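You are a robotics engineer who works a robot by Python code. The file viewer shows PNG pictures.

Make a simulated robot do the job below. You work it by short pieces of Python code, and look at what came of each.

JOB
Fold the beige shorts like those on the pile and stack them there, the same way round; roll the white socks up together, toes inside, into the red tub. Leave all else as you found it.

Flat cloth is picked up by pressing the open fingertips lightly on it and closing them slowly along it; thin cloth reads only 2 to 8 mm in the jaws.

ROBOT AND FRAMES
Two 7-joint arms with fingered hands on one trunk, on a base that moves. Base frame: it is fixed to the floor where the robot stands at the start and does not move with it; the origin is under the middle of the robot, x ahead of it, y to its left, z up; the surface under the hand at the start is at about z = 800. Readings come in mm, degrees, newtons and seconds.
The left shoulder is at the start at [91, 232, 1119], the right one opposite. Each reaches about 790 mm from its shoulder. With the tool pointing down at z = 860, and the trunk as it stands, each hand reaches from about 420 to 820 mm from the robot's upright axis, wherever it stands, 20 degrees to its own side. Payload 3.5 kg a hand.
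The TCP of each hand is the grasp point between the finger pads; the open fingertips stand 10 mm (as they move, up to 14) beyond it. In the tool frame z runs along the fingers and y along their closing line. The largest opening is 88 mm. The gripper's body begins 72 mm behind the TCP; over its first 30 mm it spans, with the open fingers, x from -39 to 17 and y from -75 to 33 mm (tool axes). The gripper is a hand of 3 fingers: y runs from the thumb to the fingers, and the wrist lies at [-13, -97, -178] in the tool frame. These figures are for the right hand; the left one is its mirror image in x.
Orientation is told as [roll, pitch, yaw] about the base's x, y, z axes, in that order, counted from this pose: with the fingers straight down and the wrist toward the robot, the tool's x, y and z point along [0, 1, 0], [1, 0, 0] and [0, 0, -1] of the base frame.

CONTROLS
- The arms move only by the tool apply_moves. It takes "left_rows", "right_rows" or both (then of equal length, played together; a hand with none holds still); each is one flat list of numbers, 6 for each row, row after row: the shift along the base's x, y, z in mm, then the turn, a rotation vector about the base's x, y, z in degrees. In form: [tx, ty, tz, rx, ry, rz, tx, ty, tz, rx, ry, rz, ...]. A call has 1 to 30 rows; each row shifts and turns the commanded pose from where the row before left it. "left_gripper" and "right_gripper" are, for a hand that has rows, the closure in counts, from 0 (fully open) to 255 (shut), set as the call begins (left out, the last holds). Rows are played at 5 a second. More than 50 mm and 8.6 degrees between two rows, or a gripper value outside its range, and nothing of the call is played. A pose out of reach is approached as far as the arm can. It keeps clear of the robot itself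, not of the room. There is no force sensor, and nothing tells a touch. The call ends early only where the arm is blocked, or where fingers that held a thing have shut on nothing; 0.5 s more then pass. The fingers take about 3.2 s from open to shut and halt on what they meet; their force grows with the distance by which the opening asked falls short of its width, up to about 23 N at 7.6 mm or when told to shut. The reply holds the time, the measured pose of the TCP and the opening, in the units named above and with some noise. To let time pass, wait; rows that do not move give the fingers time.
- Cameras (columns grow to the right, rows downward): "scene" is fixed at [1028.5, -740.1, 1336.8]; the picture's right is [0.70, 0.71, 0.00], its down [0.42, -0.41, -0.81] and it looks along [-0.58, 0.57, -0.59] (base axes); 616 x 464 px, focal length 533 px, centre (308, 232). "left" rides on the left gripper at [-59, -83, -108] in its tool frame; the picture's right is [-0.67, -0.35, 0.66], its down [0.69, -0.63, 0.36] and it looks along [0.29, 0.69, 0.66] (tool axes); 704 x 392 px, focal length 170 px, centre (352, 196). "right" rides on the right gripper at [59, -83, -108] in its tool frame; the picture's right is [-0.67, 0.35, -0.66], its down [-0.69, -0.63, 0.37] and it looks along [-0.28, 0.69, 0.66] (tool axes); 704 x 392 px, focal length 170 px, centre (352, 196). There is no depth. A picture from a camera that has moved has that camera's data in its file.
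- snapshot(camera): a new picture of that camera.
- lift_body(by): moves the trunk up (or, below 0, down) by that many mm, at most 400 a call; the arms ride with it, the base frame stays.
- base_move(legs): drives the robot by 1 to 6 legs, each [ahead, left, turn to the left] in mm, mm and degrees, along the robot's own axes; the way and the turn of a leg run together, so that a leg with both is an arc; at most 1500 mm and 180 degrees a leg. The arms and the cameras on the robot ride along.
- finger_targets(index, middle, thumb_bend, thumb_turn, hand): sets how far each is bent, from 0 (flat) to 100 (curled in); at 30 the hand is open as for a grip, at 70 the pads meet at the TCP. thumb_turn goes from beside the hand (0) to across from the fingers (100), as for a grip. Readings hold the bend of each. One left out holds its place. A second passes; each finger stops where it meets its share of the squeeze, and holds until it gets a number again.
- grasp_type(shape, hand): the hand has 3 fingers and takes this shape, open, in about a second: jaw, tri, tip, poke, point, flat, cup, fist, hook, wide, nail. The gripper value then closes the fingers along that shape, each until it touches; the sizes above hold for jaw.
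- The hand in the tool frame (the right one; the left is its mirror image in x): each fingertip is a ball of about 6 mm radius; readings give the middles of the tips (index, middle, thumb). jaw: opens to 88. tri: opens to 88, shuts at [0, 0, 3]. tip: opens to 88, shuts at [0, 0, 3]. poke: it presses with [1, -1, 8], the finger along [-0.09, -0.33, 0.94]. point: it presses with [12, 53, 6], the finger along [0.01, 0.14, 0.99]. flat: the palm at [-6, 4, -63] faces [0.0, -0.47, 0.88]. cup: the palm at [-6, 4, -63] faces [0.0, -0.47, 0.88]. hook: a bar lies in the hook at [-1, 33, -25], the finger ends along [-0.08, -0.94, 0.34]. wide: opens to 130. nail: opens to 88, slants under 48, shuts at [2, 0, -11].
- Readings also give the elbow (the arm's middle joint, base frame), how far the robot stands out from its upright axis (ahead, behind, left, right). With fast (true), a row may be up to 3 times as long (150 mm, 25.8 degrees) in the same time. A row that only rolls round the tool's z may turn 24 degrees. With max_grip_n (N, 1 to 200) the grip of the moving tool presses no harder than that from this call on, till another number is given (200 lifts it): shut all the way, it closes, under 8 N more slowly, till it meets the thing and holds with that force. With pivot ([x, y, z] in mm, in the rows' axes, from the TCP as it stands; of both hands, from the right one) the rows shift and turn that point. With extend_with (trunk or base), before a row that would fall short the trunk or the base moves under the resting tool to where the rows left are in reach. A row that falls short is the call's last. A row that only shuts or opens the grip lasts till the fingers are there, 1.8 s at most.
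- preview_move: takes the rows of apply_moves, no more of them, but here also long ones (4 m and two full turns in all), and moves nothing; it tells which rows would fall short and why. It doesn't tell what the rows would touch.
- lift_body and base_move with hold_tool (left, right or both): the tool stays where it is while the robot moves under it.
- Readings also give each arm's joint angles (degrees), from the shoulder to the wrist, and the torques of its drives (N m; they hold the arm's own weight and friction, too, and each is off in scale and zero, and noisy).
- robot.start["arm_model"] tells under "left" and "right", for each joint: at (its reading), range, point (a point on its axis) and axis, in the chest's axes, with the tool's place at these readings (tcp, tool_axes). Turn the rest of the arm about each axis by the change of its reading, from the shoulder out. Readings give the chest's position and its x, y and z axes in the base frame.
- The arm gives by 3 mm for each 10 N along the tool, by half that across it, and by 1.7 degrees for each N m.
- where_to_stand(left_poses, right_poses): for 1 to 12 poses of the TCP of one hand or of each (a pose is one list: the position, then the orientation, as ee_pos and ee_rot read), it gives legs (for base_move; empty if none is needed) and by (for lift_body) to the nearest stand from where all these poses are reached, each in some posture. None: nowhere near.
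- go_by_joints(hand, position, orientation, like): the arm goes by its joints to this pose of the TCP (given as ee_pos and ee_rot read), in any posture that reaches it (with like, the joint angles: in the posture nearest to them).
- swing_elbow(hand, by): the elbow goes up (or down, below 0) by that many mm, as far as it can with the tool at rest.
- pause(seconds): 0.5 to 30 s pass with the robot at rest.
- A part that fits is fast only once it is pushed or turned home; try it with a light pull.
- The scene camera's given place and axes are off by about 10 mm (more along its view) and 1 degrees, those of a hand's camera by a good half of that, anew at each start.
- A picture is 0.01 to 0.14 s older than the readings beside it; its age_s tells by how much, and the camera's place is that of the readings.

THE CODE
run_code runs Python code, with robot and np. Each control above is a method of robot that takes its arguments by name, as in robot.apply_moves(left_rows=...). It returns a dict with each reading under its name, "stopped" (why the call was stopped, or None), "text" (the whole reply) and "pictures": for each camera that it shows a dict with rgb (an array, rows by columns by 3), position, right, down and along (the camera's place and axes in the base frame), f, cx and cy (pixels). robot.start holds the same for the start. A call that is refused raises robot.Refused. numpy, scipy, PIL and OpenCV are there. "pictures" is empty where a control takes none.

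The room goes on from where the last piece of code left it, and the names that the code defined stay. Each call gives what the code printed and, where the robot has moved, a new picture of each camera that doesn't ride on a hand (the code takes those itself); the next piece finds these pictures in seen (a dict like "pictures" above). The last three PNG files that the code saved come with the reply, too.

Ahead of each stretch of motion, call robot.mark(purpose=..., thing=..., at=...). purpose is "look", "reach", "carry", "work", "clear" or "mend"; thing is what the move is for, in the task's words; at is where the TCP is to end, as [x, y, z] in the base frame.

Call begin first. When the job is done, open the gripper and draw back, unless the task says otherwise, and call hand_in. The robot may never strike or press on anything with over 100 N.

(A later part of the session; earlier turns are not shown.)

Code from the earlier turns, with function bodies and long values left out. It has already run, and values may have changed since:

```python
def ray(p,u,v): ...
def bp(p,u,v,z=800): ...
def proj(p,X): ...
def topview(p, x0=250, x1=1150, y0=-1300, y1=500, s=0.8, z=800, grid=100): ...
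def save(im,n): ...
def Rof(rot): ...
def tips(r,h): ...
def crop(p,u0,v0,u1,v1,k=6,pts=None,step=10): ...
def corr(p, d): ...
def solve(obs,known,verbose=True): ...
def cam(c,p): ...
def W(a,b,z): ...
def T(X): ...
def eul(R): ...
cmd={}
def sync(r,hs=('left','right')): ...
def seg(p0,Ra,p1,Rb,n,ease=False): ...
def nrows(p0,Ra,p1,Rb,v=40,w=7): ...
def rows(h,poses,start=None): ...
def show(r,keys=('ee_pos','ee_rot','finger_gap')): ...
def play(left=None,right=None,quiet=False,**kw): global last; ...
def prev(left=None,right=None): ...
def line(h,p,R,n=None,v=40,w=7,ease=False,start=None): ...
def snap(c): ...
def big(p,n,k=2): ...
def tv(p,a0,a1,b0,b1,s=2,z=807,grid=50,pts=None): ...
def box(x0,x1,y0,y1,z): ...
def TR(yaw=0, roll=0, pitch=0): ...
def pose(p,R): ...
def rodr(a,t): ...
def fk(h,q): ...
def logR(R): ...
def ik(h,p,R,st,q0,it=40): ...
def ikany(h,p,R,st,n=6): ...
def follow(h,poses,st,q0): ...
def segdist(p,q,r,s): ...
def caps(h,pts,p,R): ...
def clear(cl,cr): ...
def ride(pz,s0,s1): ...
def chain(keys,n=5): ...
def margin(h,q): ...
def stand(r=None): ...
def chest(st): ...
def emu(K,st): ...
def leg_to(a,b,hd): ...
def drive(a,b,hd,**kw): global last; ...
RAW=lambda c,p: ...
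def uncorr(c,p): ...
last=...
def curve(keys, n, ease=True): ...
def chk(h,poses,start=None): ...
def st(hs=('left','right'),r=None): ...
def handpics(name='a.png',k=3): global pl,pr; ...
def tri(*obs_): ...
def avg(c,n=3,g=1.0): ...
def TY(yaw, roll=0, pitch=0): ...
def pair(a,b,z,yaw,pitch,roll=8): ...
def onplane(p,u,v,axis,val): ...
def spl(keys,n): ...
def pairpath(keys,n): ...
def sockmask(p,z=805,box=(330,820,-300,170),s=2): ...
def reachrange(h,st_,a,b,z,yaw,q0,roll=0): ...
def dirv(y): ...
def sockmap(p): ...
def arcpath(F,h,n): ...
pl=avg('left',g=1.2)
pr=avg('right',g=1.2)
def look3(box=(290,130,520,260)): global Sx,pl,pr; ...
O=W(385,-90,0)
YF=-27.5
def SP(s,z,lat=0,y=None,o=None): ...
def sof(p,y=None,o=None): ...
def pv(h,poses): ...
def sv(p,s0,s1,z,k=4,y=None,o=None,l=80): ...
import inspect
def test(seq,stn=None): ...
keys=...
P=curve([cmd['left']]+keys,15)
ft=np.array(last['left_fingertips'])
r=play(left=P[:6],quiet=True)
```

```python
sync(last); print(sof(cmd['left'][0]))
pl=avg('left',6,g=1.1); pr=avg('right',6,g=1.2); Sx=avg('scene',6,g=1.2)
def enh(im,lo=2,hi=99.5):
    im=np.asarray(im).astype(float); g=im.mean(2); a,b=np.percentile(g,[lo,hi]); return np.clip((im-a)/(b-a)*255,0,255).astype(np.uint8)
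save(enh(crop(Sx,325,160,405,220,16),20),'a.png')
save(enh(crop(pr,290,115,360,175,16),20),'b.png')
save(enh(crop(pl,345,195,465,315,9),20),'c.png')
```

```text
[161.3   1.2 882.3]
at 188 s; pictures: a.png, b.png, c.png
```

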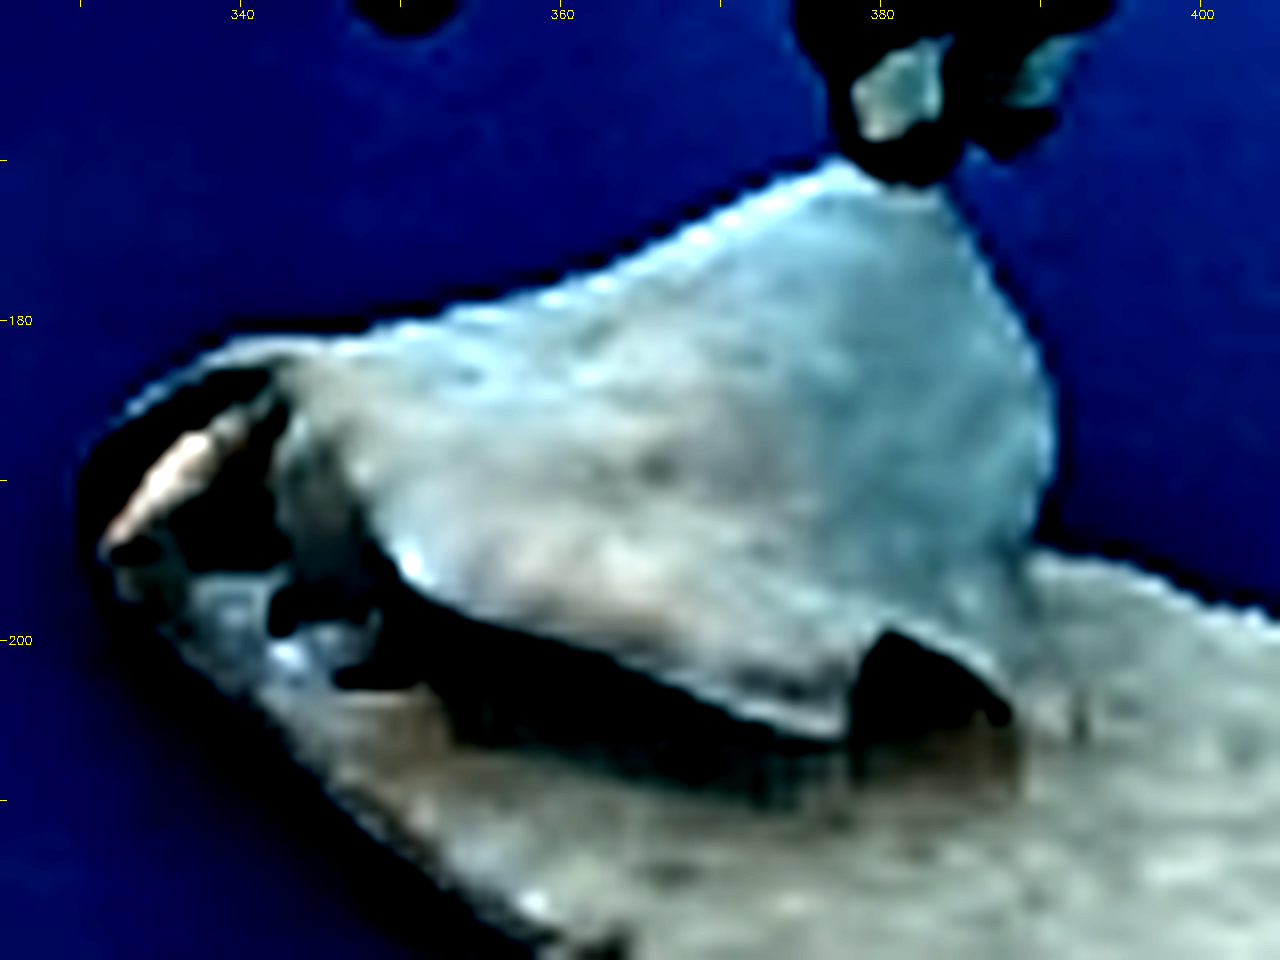

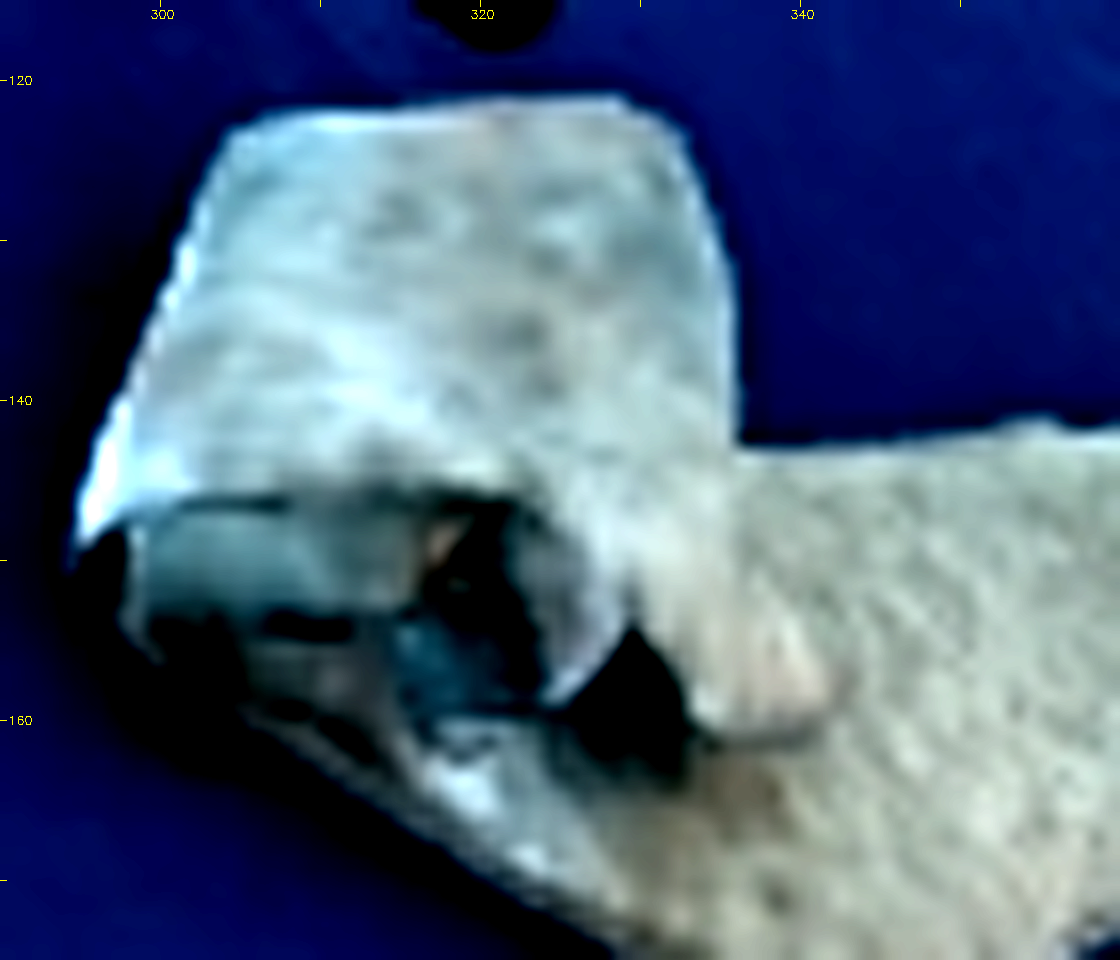

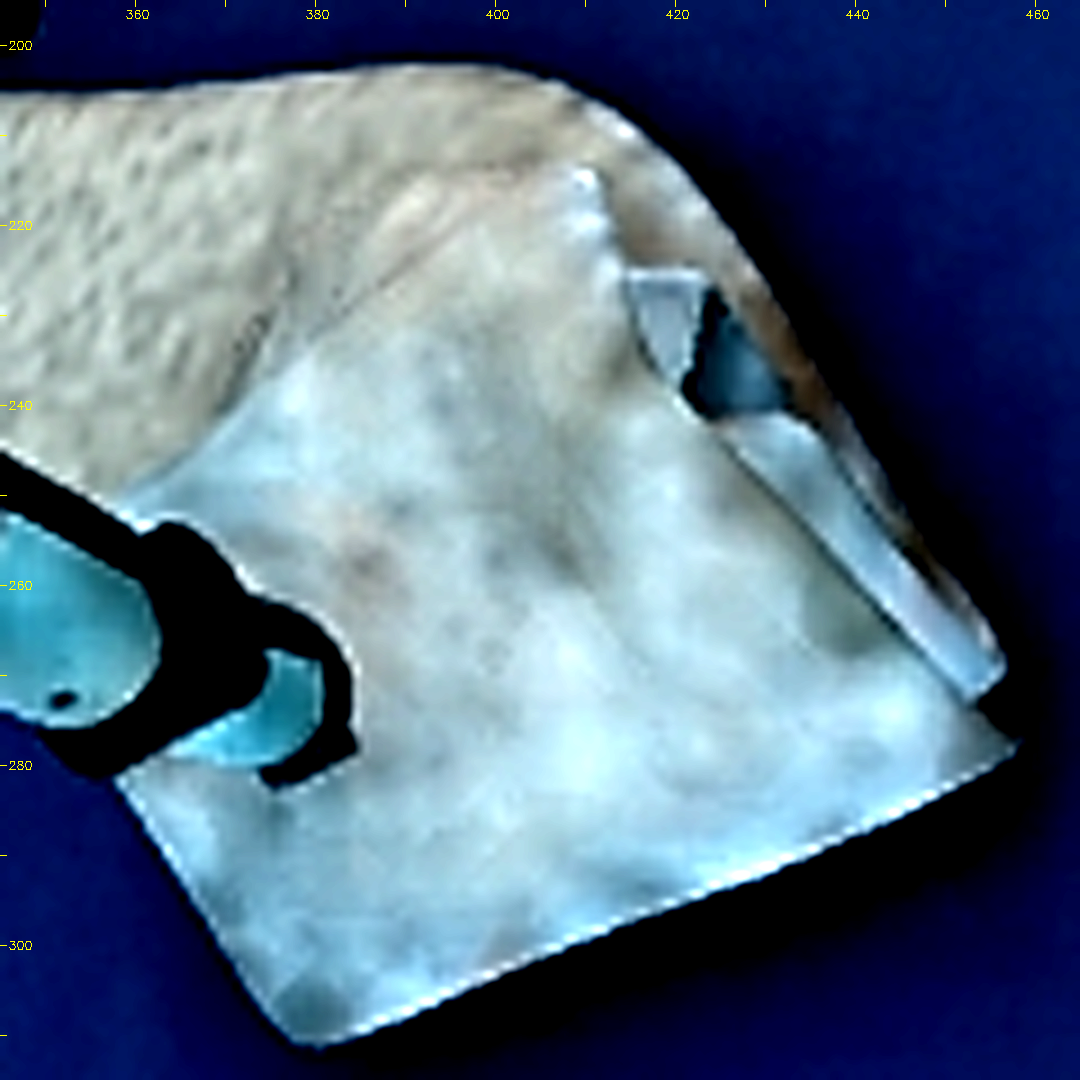

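```python
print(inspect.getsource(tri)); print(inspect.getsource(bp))
def ray(p,u,v):
    d=p['along']+(u-p['cx'])/p['f']*p['right']+(v-p['cy'])/p['f']*p['down']; return p['position'],d
def atlat(p,u,v,lat,y=None,o=None):
    y=YF if y is None else y; o=O if o is None else o
    c,d=ray(p,u,v); n=dirv(y+90); t=(lat-(c-o)@n)/(d@n); return sof(c+t*d,y,o)
print('left edge lat40',[atlat(pr,u,v,40).tolist() for u,v in [(304,124),(312,122),(320,122),(329,121),(333,124),(335.5,135),(336,143)]])
print('right edge lat-36',[atlat(pr,u,v,-36).tolist() for u,v in [(295,150),(299,146),(310,146),(321,146),(323,152),(325,159)]])
for a in [((pr,304,124),(pl,378,311)),((pr,295,149),(pl,458,278)),((pr,329.5,154),(Sx,380.5,199.5)),((pr,324.5,159),(Sx,377,206)),((pr,333,160),(Sx,388,205)),((pr,321,146),(Sx,351,196)),((pl,410,214),(Sx,380.5,199.5)),((pl,414,225),(Sx,377,206))]:
    x=tri(*a); print(sof(x[0]) if isinstance(x,tuple) else sof(x), x[1] if isinstance(x,tuple) else '')
print(sof(tips(last,'left')))
```

```text
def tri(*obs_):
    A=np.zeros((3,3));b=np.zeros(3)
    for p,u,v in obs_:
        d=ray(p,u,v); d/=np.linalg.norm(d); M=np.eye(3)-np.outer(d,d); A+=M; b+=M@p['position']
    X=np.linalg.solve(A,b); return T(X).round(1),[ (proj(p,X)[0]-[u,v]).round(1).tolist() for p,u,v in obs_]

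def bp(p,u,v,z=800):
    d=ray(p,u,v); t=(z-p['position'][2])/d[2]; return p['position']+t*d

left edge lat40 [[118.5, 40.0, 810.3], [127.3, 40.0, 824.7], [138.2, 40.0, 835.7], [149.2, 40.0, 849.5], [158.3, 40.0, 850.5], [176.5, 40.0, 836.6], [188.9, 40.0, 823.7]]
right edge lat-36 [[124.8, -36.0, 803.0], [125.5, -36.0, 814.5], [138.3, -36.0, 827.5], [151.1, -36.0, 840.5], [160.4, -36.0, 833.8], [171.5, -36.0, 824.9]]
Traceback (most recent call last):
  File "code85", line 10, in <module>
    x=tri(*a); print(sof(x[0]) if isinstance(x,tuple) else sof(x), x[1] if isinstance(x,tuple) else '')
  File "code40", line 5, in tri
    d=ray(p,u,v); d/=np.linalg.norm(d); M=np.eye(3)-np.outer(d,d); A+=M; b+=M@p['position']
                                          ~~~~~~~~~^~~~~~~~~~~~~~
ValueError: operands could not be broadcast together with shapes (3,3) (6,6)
at 188 s; pictures: none, as the robot has not moved
```

```python
def ray(p,u,v):
    return np.asarray(p['along'])+(u-p['cx'])/p['f']*np.asarray(p['right'])+(v-p['cy'])/p['f']*np.asarray(p['down'])
def atlat(p,u,v,lat,y=None,o=None):
    y=YF if y is None else y; o=O if o is None else o
    c=p['position']; d=ray(p,u,v); n=dirv(y+90); t=(lat-(c-o)@n)/(d@n); return sof(c+t*d,y,o)
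print('roundtrip',proj(pr,bp(pr,330,150,805)),proj(Sx,bp(Sx,100,400,805)),proj(pl,bp(pl,450,300,805)))
for a in [((pr,304,124),(pl,378,311)),((pr,295,149),(pl,458,278)),((pr,329.5,154),(Sx,380.5,199.5)),((pr,324.5,159),(Sx,377,206)),((pr,333,160),(Sx,388,205)),((pr,321,146),(Sx,351,196)),((pl,410,214),(Sx,380.5,199.5)),((pl,414,225),(Sx,377,206)),((pl,410,214),(pr,329.5,154)),((pr,329,121),(Sx,378,170))]:
    x=tri(*a); print(sof(W(*x[0])), x[1])
print(sof(tips(last,'left')))
```

```text
roundtrip (array([330., 150.]), np.float64(363.7008881974839)) (array([100.  , 399.98]), np.float64(623.4904930761036)) (array([450.01, 300.01]), np.float64(140.55072903852957))
[118.4  44.3 807.6] [[-0.3, -0.1], [-0.3, -0.5]]
[121.4 -45.4 811.1] [[-0.7, -0.2], [-1.0, -1.3]]
[187.3  18.8 810.4] [[0.8, -2.0], [-1.0, 2.2]]
[185.8  13.5 796.9] [[0.8, -2.1], [-1.2, 2.3]]
[202.8  24.1 803.9] [[1.2, -3.1], [-1.8, 3.6]]
[158.1 -20.4 823.5] [[-1.3, 3.8], [1.5, -3.7]]
[206.6 -12.2 823.3] [[-16.8, 1.4], [-10.4, 5.8]]
[199.6  -9.9 807.4] [[-13.5, 1.0], [-8.4, 4.5]]
[170.7 -41.8 844.6] [[2.5, 2.5], [1.9, -0.2]]
[148.4  35.  851.1] [[-0.1, 0.3], [0.1, -0.3]]
[[203.8   4.9 890.7]
 [200.9  18.2 890.6]
 [121.3  -6.7 868.2]]
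at 188 s; pictures: none, as the robot has not moved
```

```python
print(last['left_finger_gap'],last['left_fingertips'],last['right_finger_gap'],last['right_fingertips'],ft.tolist())
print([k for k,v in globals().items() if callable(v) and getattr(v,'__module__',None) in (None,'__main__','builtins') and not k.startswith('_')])
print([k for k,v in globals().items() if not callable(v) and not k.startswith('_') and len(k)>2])
```

```text
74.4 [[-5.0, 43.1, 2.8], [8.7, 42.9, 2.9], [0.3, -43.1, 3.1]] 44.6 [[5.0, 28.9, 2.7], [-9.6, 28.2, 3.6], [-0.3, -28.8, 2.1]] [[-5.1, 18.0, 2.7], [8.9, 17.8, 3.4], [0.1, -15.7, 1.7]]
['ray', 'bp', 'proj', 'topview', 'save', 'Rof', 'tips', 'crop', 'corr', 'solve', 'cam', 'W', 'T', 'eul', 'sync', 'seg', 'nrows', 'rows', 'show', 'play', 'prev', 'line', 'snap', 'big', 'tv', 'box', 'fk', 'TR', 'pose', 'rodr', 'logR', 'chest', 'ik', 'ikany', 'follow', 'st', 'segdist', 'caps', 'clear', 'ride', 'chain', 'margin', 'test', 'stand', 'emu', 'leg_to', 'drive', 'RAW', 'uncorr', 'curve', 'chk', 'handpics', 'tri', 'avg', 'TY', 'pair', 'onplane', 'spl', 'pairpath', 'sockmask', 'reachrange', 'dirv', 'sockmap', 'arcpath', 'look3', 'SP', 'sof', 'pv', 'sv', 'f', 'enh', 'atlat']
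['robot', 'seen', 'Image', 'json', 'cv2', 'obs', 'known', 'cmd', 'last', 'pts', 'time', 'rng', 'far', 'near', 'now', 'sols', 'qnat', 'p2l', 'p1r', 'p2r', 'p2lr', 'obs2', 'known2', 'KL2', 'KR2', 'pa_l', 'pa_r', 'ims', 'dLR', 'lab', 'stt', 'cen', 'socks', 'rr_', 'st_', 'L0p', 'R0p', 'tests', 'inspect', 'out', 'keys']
at 188 s; pictures: none, as the robot has not moved
```

```python
def FP(s,z,lat,gap,pitch,yaw=None,y=None,o=None,who='f'):
    # TCP pose so that the fingers' (or thumb's) tip middle is at s,z
    yy=YF if y is None else y; R=TY(yy if yaw is None else yaw,0,pitch); h=gap/2+6
    off=R@np.array([0,h if who=='f' else -h,3.0])
    return SP(s,z,lat,y,o)-off,R
k1=FP(229,818.5,5,86,13)
P=curve([cmd['left'],FP(226,875,5,86,2,yaw=-25),k1],8)+curve([k1,FP(209,817.5,4,86,1)],5)
print(chk('left',P),pv('left',P))
for p,R in P: print(sof(p+np.array([[0,49,3],[0,-49,3]])@R.T).round(0).tolist())
if pv('left',P)=='ok':
    robot.mark(purpose='work',thing='roll the white socks: tuck the toes in',at=P[-1][0].tolist())
    play(left=P,left_gripper=5); print(sof(tips(last,'left')))
    look3((290,130,520,260))
```

```text
(13, np.float64(10.2), np.float64(4.9)) ok
[[212.0, 10.0, 889.0], [117.0, -7.0, 868.0]]
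[[216.0, 9.0, 884.0], [120.0, -5.0, 869.0]]
[[220.0, 8.0, 876.0], [123.0, -3.0, 869.0]]
[[223.0, 7.0, 865.0], [126.0, -0.0, 866.0]]
[[226.0, 6.0, 853.0], [128.0, 1.0, 861.0]]
[[228.0, 5.0, 840.0], [131.0, 3.0, 854.0]]
[[229.0, 5.0, 828.0], [132.0, 4.0, 847.0]]
[[229.0, 5.0, 818.0], [134.0, 5.0, 840.0]]
[[226.0, 5.0, 818.0], [130.0, 5.0, 837.0]]
[[222.0, 5.0, 818.0], [125.0, 5.0, 832.0]]
[[217.0, 4.0, 818.0], [119.0, 4.0, 827.0]]
[[212.0, 4.0, 818.0], [114.0, 4.0, 822.0]]
[[209.0, 4.0, 818.0], [111.0, 4.0, 819.0]]
t 191.1 stopped None base [60.3, -128.7, 13.2]
  left [[543.6, -100.8, 821.8], [-0.3, 1.1, -21.0], 80.9] T [ 529.3 -159.8  821.8] err [0.4 0.6 0.4] elbow [388.0, 194.0, 1130.0]
  right [[479.5, -295.8, 885.9], [0.4, -10.0, 51.4], 44.6] T [ 444.1 -346.6  885.9] err [0.  0.1 0. ] elbow [229.0, -584.0, 914.0]
[[208.9   0.6 818.9]
 [209.3  13.9 818. ]
 [111.1   4.7 819.9]]
at 191 s; pictures: scene, a.png, c.png
```

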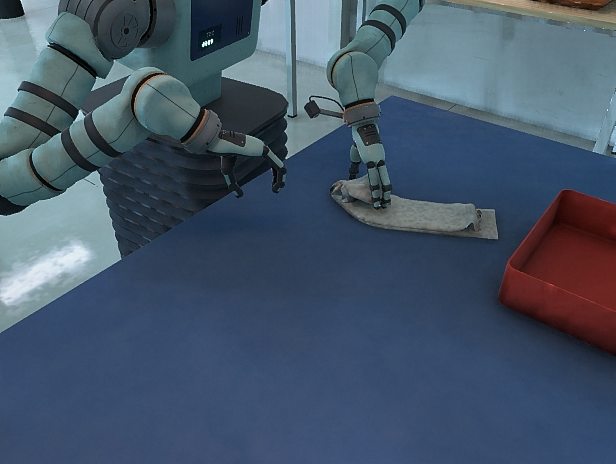

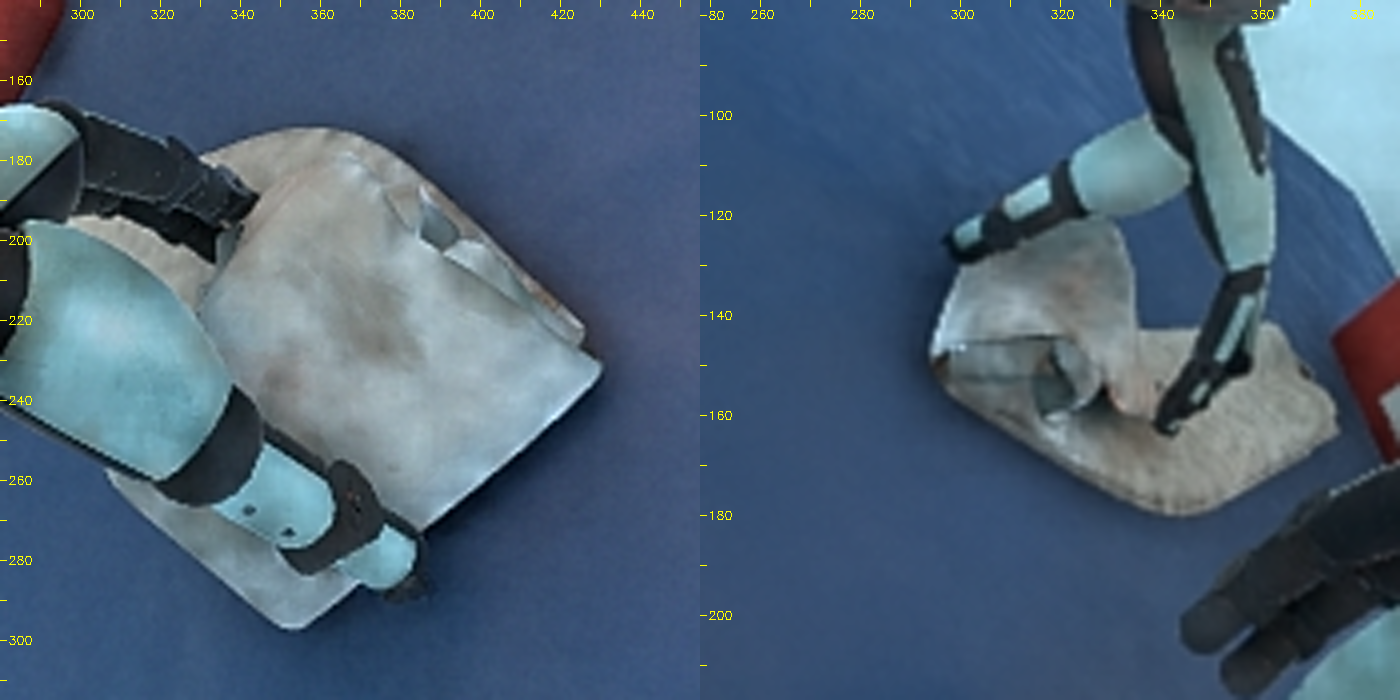

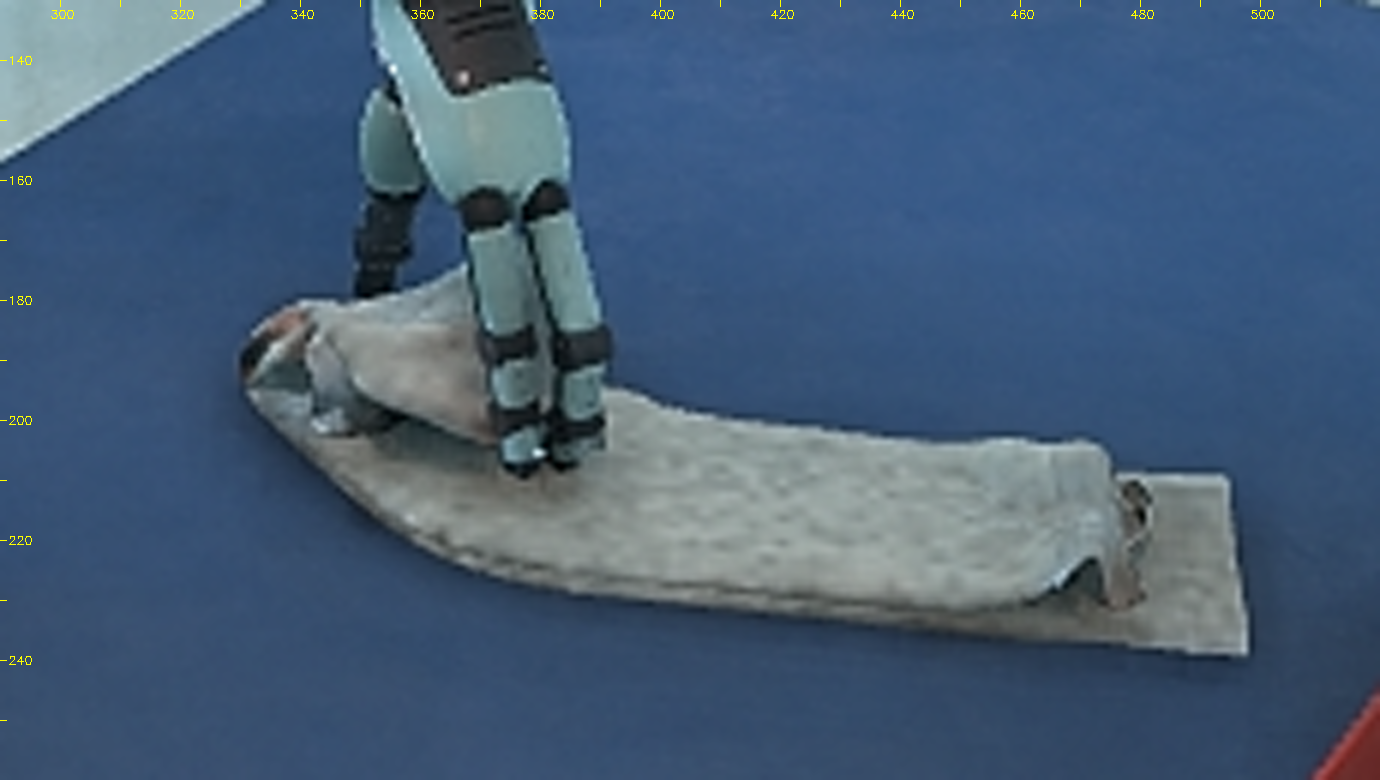

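```python
e=FP(168,817,4,43,0)
P=line('left',e[0],e[1],n=8)
play(left=P,left_gripper=130); print(sof(tips(last,'left')))
look3((290,130,520,260))
```

```text
t 193.2 stopped None base [60.3, -128.7, 13.2]
  left [[525.3, -93.7, 820.6], [-0.2, 0.1, -21.0], 22.8] T [ 511.8 -150.8  820.6] err [0.3 0.6 0.6] elbow [384.0, 206.0, 1128.0]
  right [[479.5, -295.8, 885.9], [0.4, -10.0, 51.4], 44.6] T [ 444.1 -346.6  885.9] err [0.  0.1 0. ] elbow [229.0, -584.0, 914.0]
[[155.5  -0.6 817.5]
 [158.4  13.9 817.5]
 [125.2   4.9 818.4]]
at 193 s; pictures: scene, a.png, c.png
```

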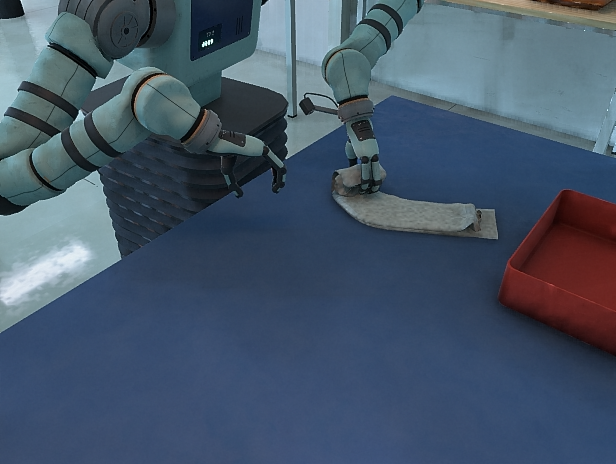

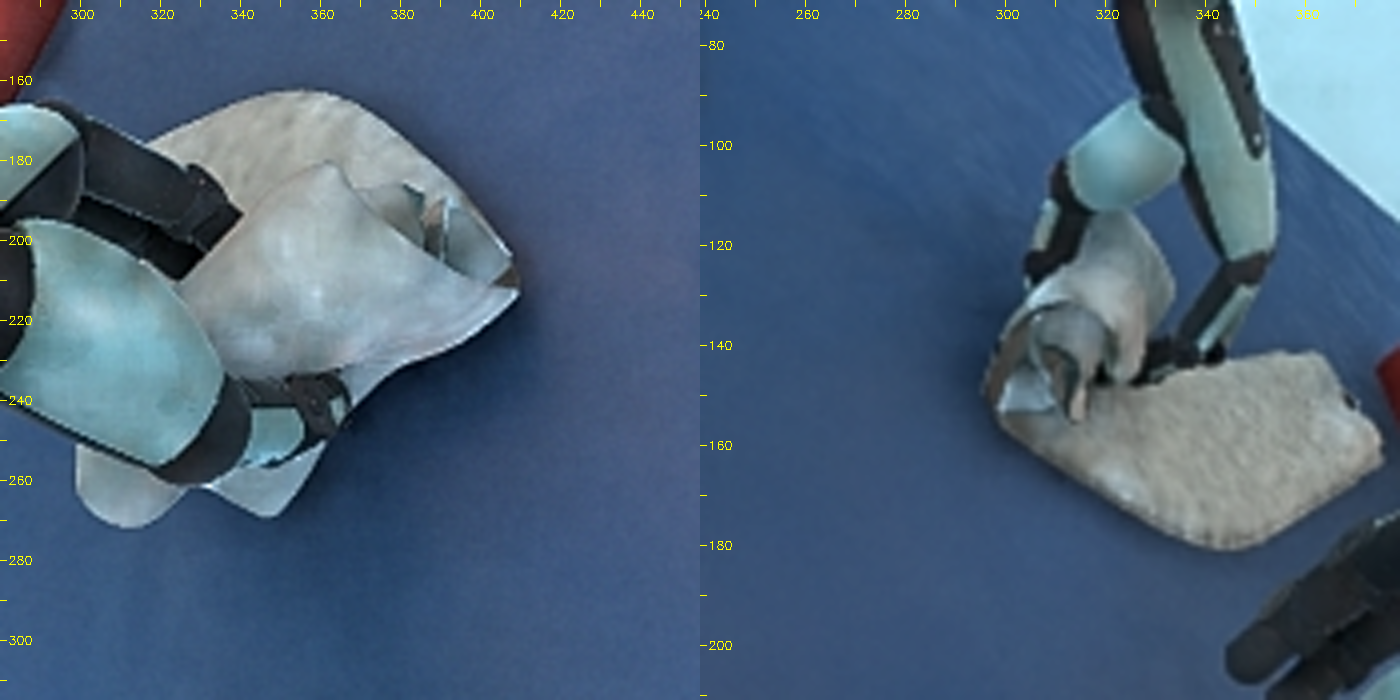

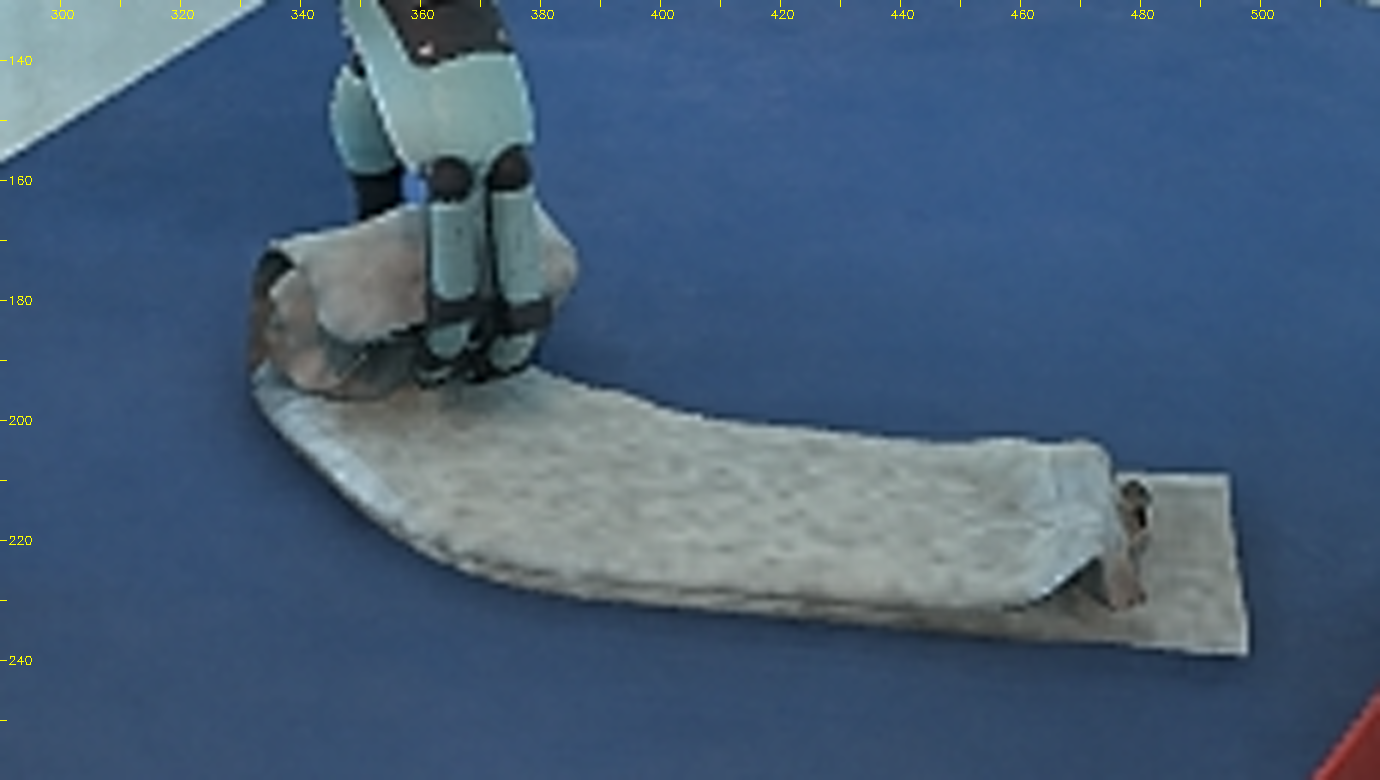

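```python
print(last['text'][:1500])
pl=avg('left',6,g=1.1); pr=avg('right',6,g=1.2); Sx=avg('scene',6,g=1.2)
def gam(im,g=0.7): return (255*(np.asarray(im)/255.)**g).astype(np.uint8)
save(gam(crop(Sx,325,150,395,205,18)),'a.png')
save(gam(crop(pr,290,108,355,165,18)),'b.png')
print(proj(pr,tips(last,'left'))[0].round(1),proj(Sx,tips(last,'left'))[0].round(1))
```

```text
time_s: 193.2
left_ee_pos: [525.3, -93.7, 820.6]
left_ee_rot: [-0.2, 0.1, -21.0]
left_finger_gap: 22.8
left_shape: jaw
left_bend: [63.0, 59.0, 60.0, 100.0]
left_fingertips: [[-5.3, 14.9, 3.1], [9.2, 17.9, 3.0], [0.3, -15.4, 2.2]]
left_joint angles: [102.4, 30.1, -99.5, 106.9, 61.7, -62.8, 103.2]
left_joint torques: [14.95, 2.93, 4.24, -3.16, 0.02, 0.05, 0.04]
left_elbow: [384.0, 206.0, 1128.0]
right_ee_pos: [479.5, -295.8, 885.9]
right_ee_rot: [0.4, -10.0, 51.4]
right_finger_gap: 44.6
right_shape: jaw
right_bend: [49.0, 50.0, 50.0, 100.0]
right_fingertips: [[5.0, 28.9, 2.7], [-9.6, 28.2, 3.6], [-0.3, -28.8, 2.1]]
right_joint angles: [0.3, 51.4, 14.7, 143.4, 91.5, -86.7, 25.2]
right_joint torques: [3.21, 6.07, 3.87, 2.44, 0.1, 0.47, -0.03]
right_elbow: [229.0, -584.0, 914.0]
left joints allow a turn about the tool's z of: [30.0, -70.0]
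trunk travel left (down, up): [-184.0, 271.0]
robot x, y, heading: [60.3, -128.7, 13.2]
stands out: [510.0, 260.0, 320.0, 560.0]
chest position: [90.7, -124.3, 1104.4]
chest axes: [[0.9548, 0.224, -0.1954], [-0.2282, 0.9736, 0.0012], [0.1905, 0.0434, 0.9807]]
[[318.3 145. ]
 [320.7 142. ]
 [305.4 132.3]] [[361.4 191.9]
 [369.3 190.9]
 [356.1 182.7]]
at 193 s; pictures: a.png, b.png
```

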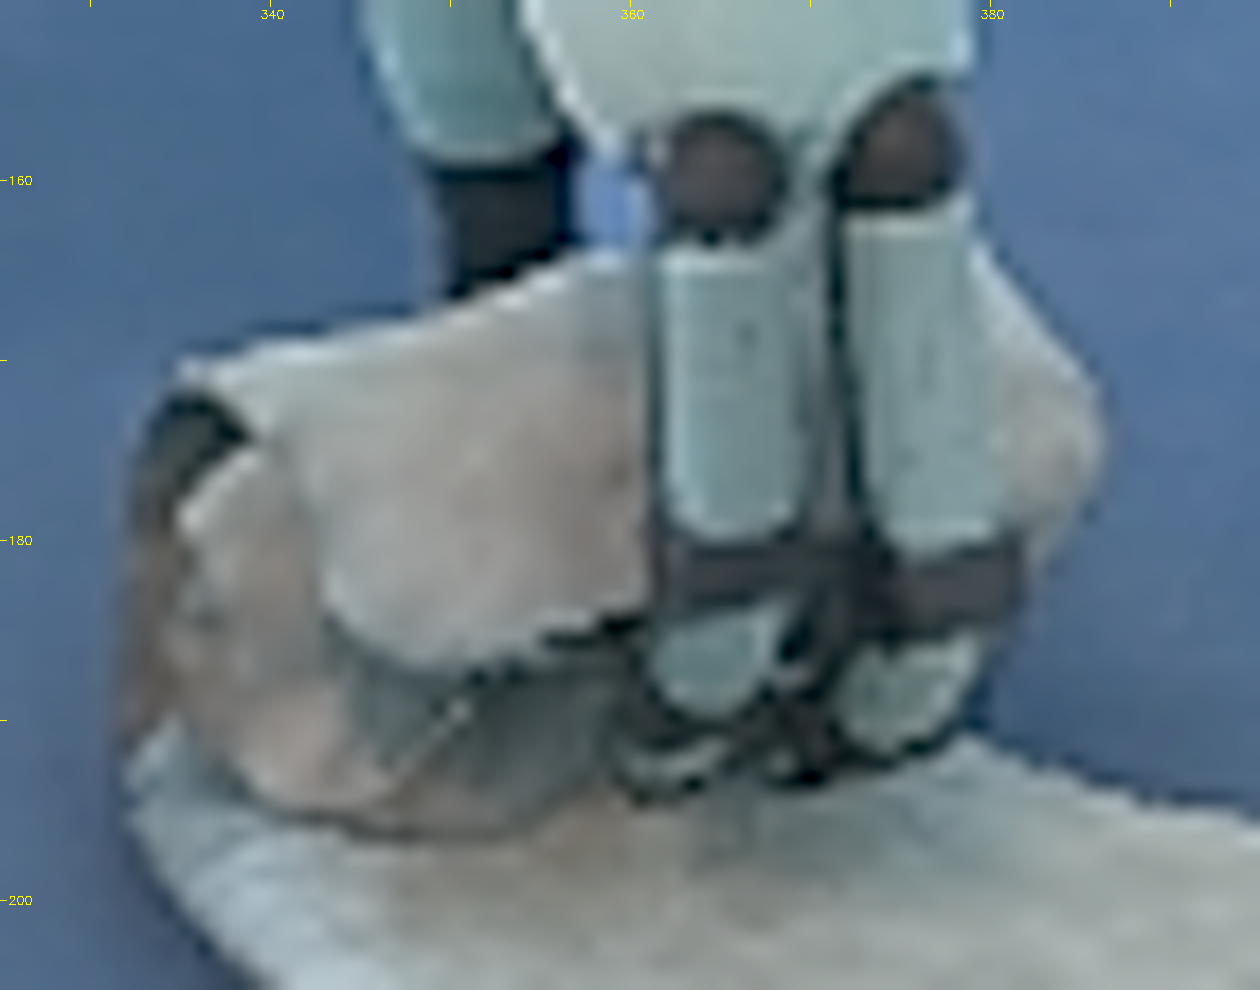

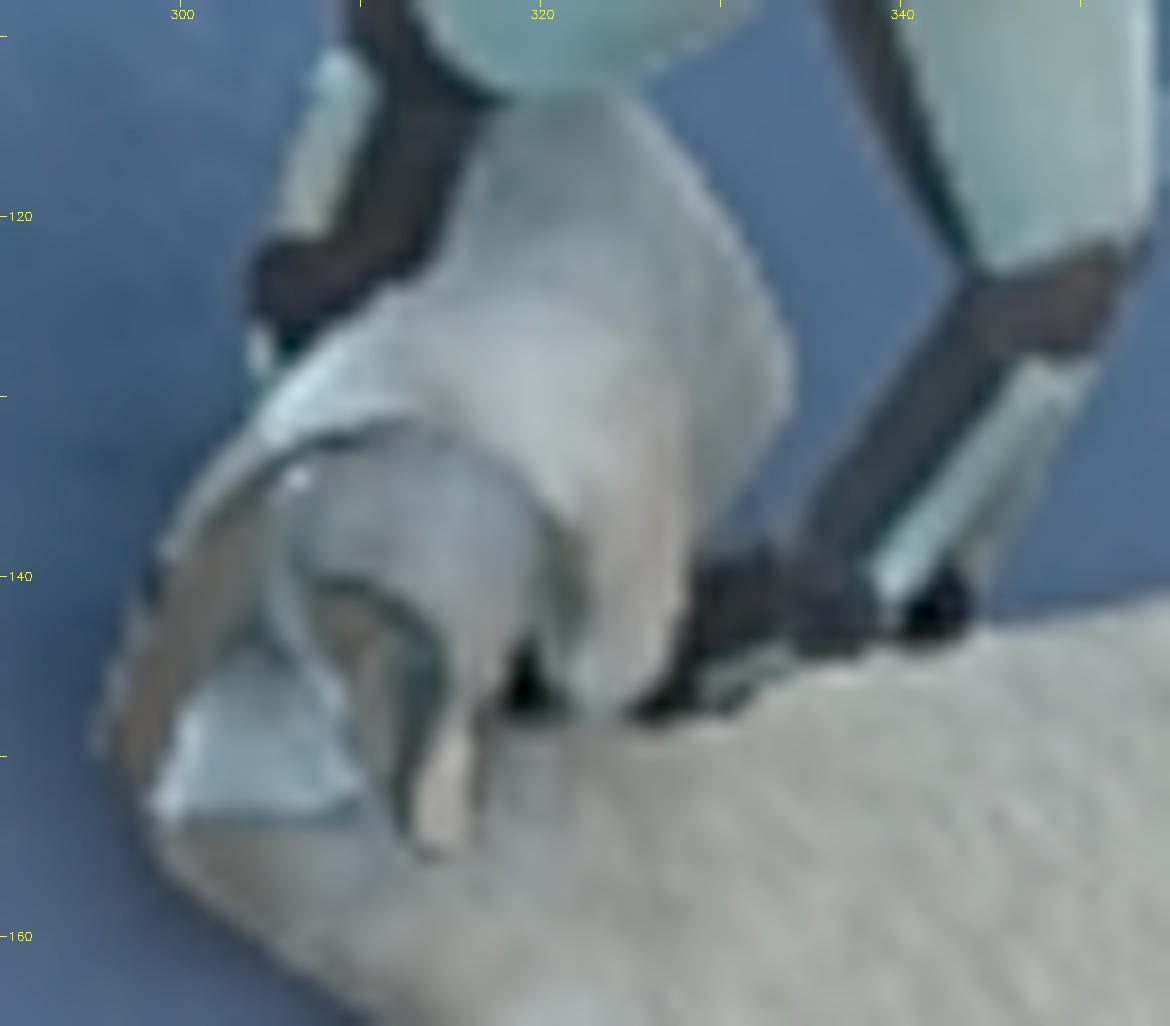

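```python
P=line('left',SP(139,820,4),TY(YF,0,0),n=4)
play(left=P,left_gripper=255); print(sof(tips(last,'left')))
k=[cmd['left'],(SP(141,842,4),TY(YF,0,14)),(SP(158,846,4),TY(-25,0,40)),(SP(161,833,4),TY(-23,0,52))]
P=curve(k,11)
print(chk('left',P),pv('left',P))
look3((290,130,520,260))
```

```text
t 194.7 stopped None base [60.3, -128.7, 13.2]
  left [[524.4, -93.8, 820.1], [-0.2, 0.1, -21.0], 9.6] T [ 510.9 -150.8  820.1] err [ 0.8 -0.1  0.1] elbow [384.0, 207.0, 1127.0]
  right [[479.5, -295.8, 885.9], [0.4, -10.0, 51.4], 44.6] T [ 444.1 -346.6  885.9] err [0.  0.1 0. ] elbow [229.0, -584.0, 914.0]
[[148.1   0.1 816.6]
 [148.2  12.5 818.1]
 [132.6   2.6 818.2]]
(11, np.float64(4.7), np.float64(6.7)) ok
at 195 s; pictures: scene, a.png, c.png
```

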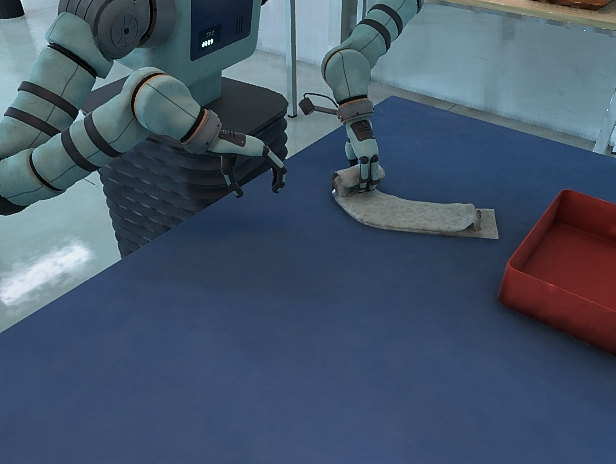

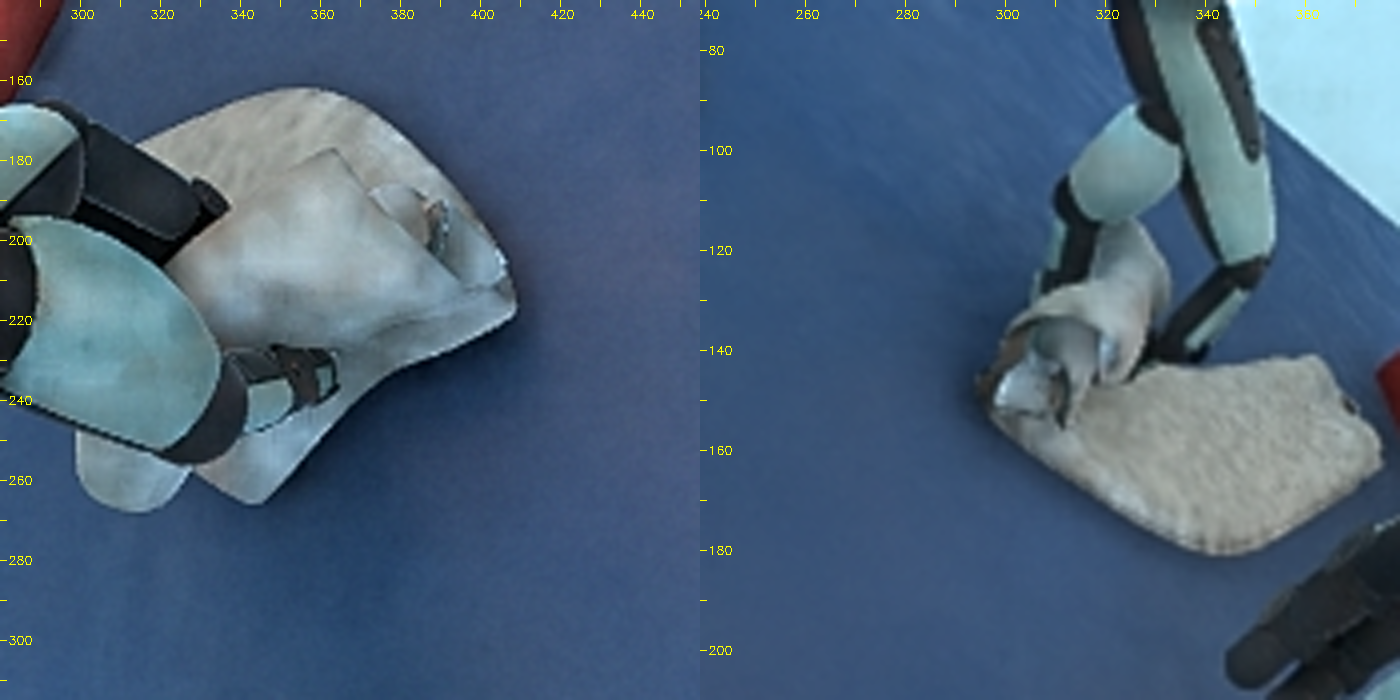

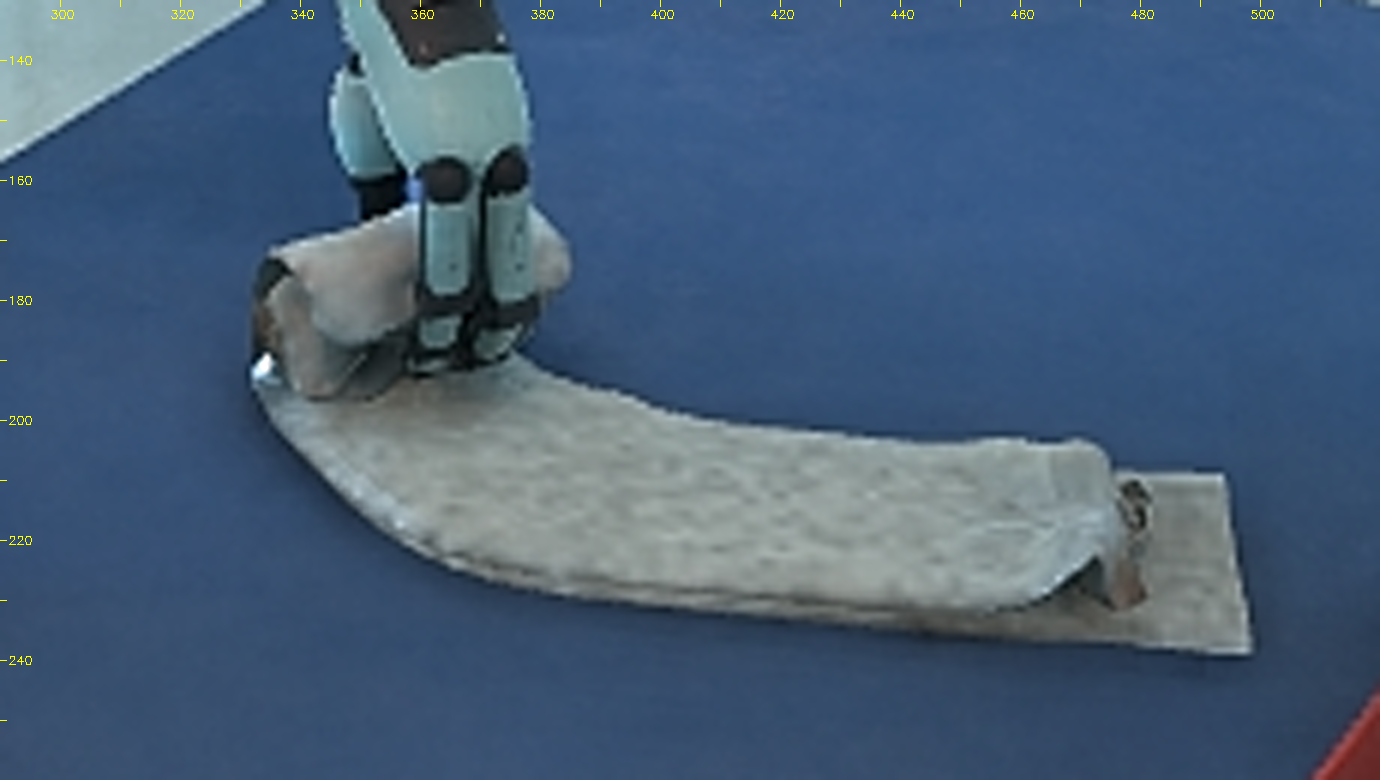

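```python
robot.mark(purpose='work',thing='roll the white socks',at=P[-1][0].tolist())
play(left=P); print(sof(tips(last,'left')))
look3((290,130,520,260))
save(gam(crop(pr,290,108,365,175,14)),'b.png')
```

```text
t 198.2 stopped None base [60.3, -128.7, 13.2]
  left [[544.4, -101.5, 832.6], [-0.1, 51.9, -16.8], 3.6] T [ 530.  -160.6  832.6] err [ 0.3  0.2 -0.4] elbow [386.0, 42.0, 1085.0]
  right [[479.5, -295.9, 885.9], [0.4, -10.0, 51.4], 44.6] T [ 444.1 -346.7  885.9] err [0. 0. 0.] elbow [230.0, -584.0, 914.0]
[[162.9  -0.7 825.5]
 [164.2  13.1 825.5]
 [154.3   2.3 838. ]]
at 198 s; pictures: scene, a.png, c.png, b.png
```

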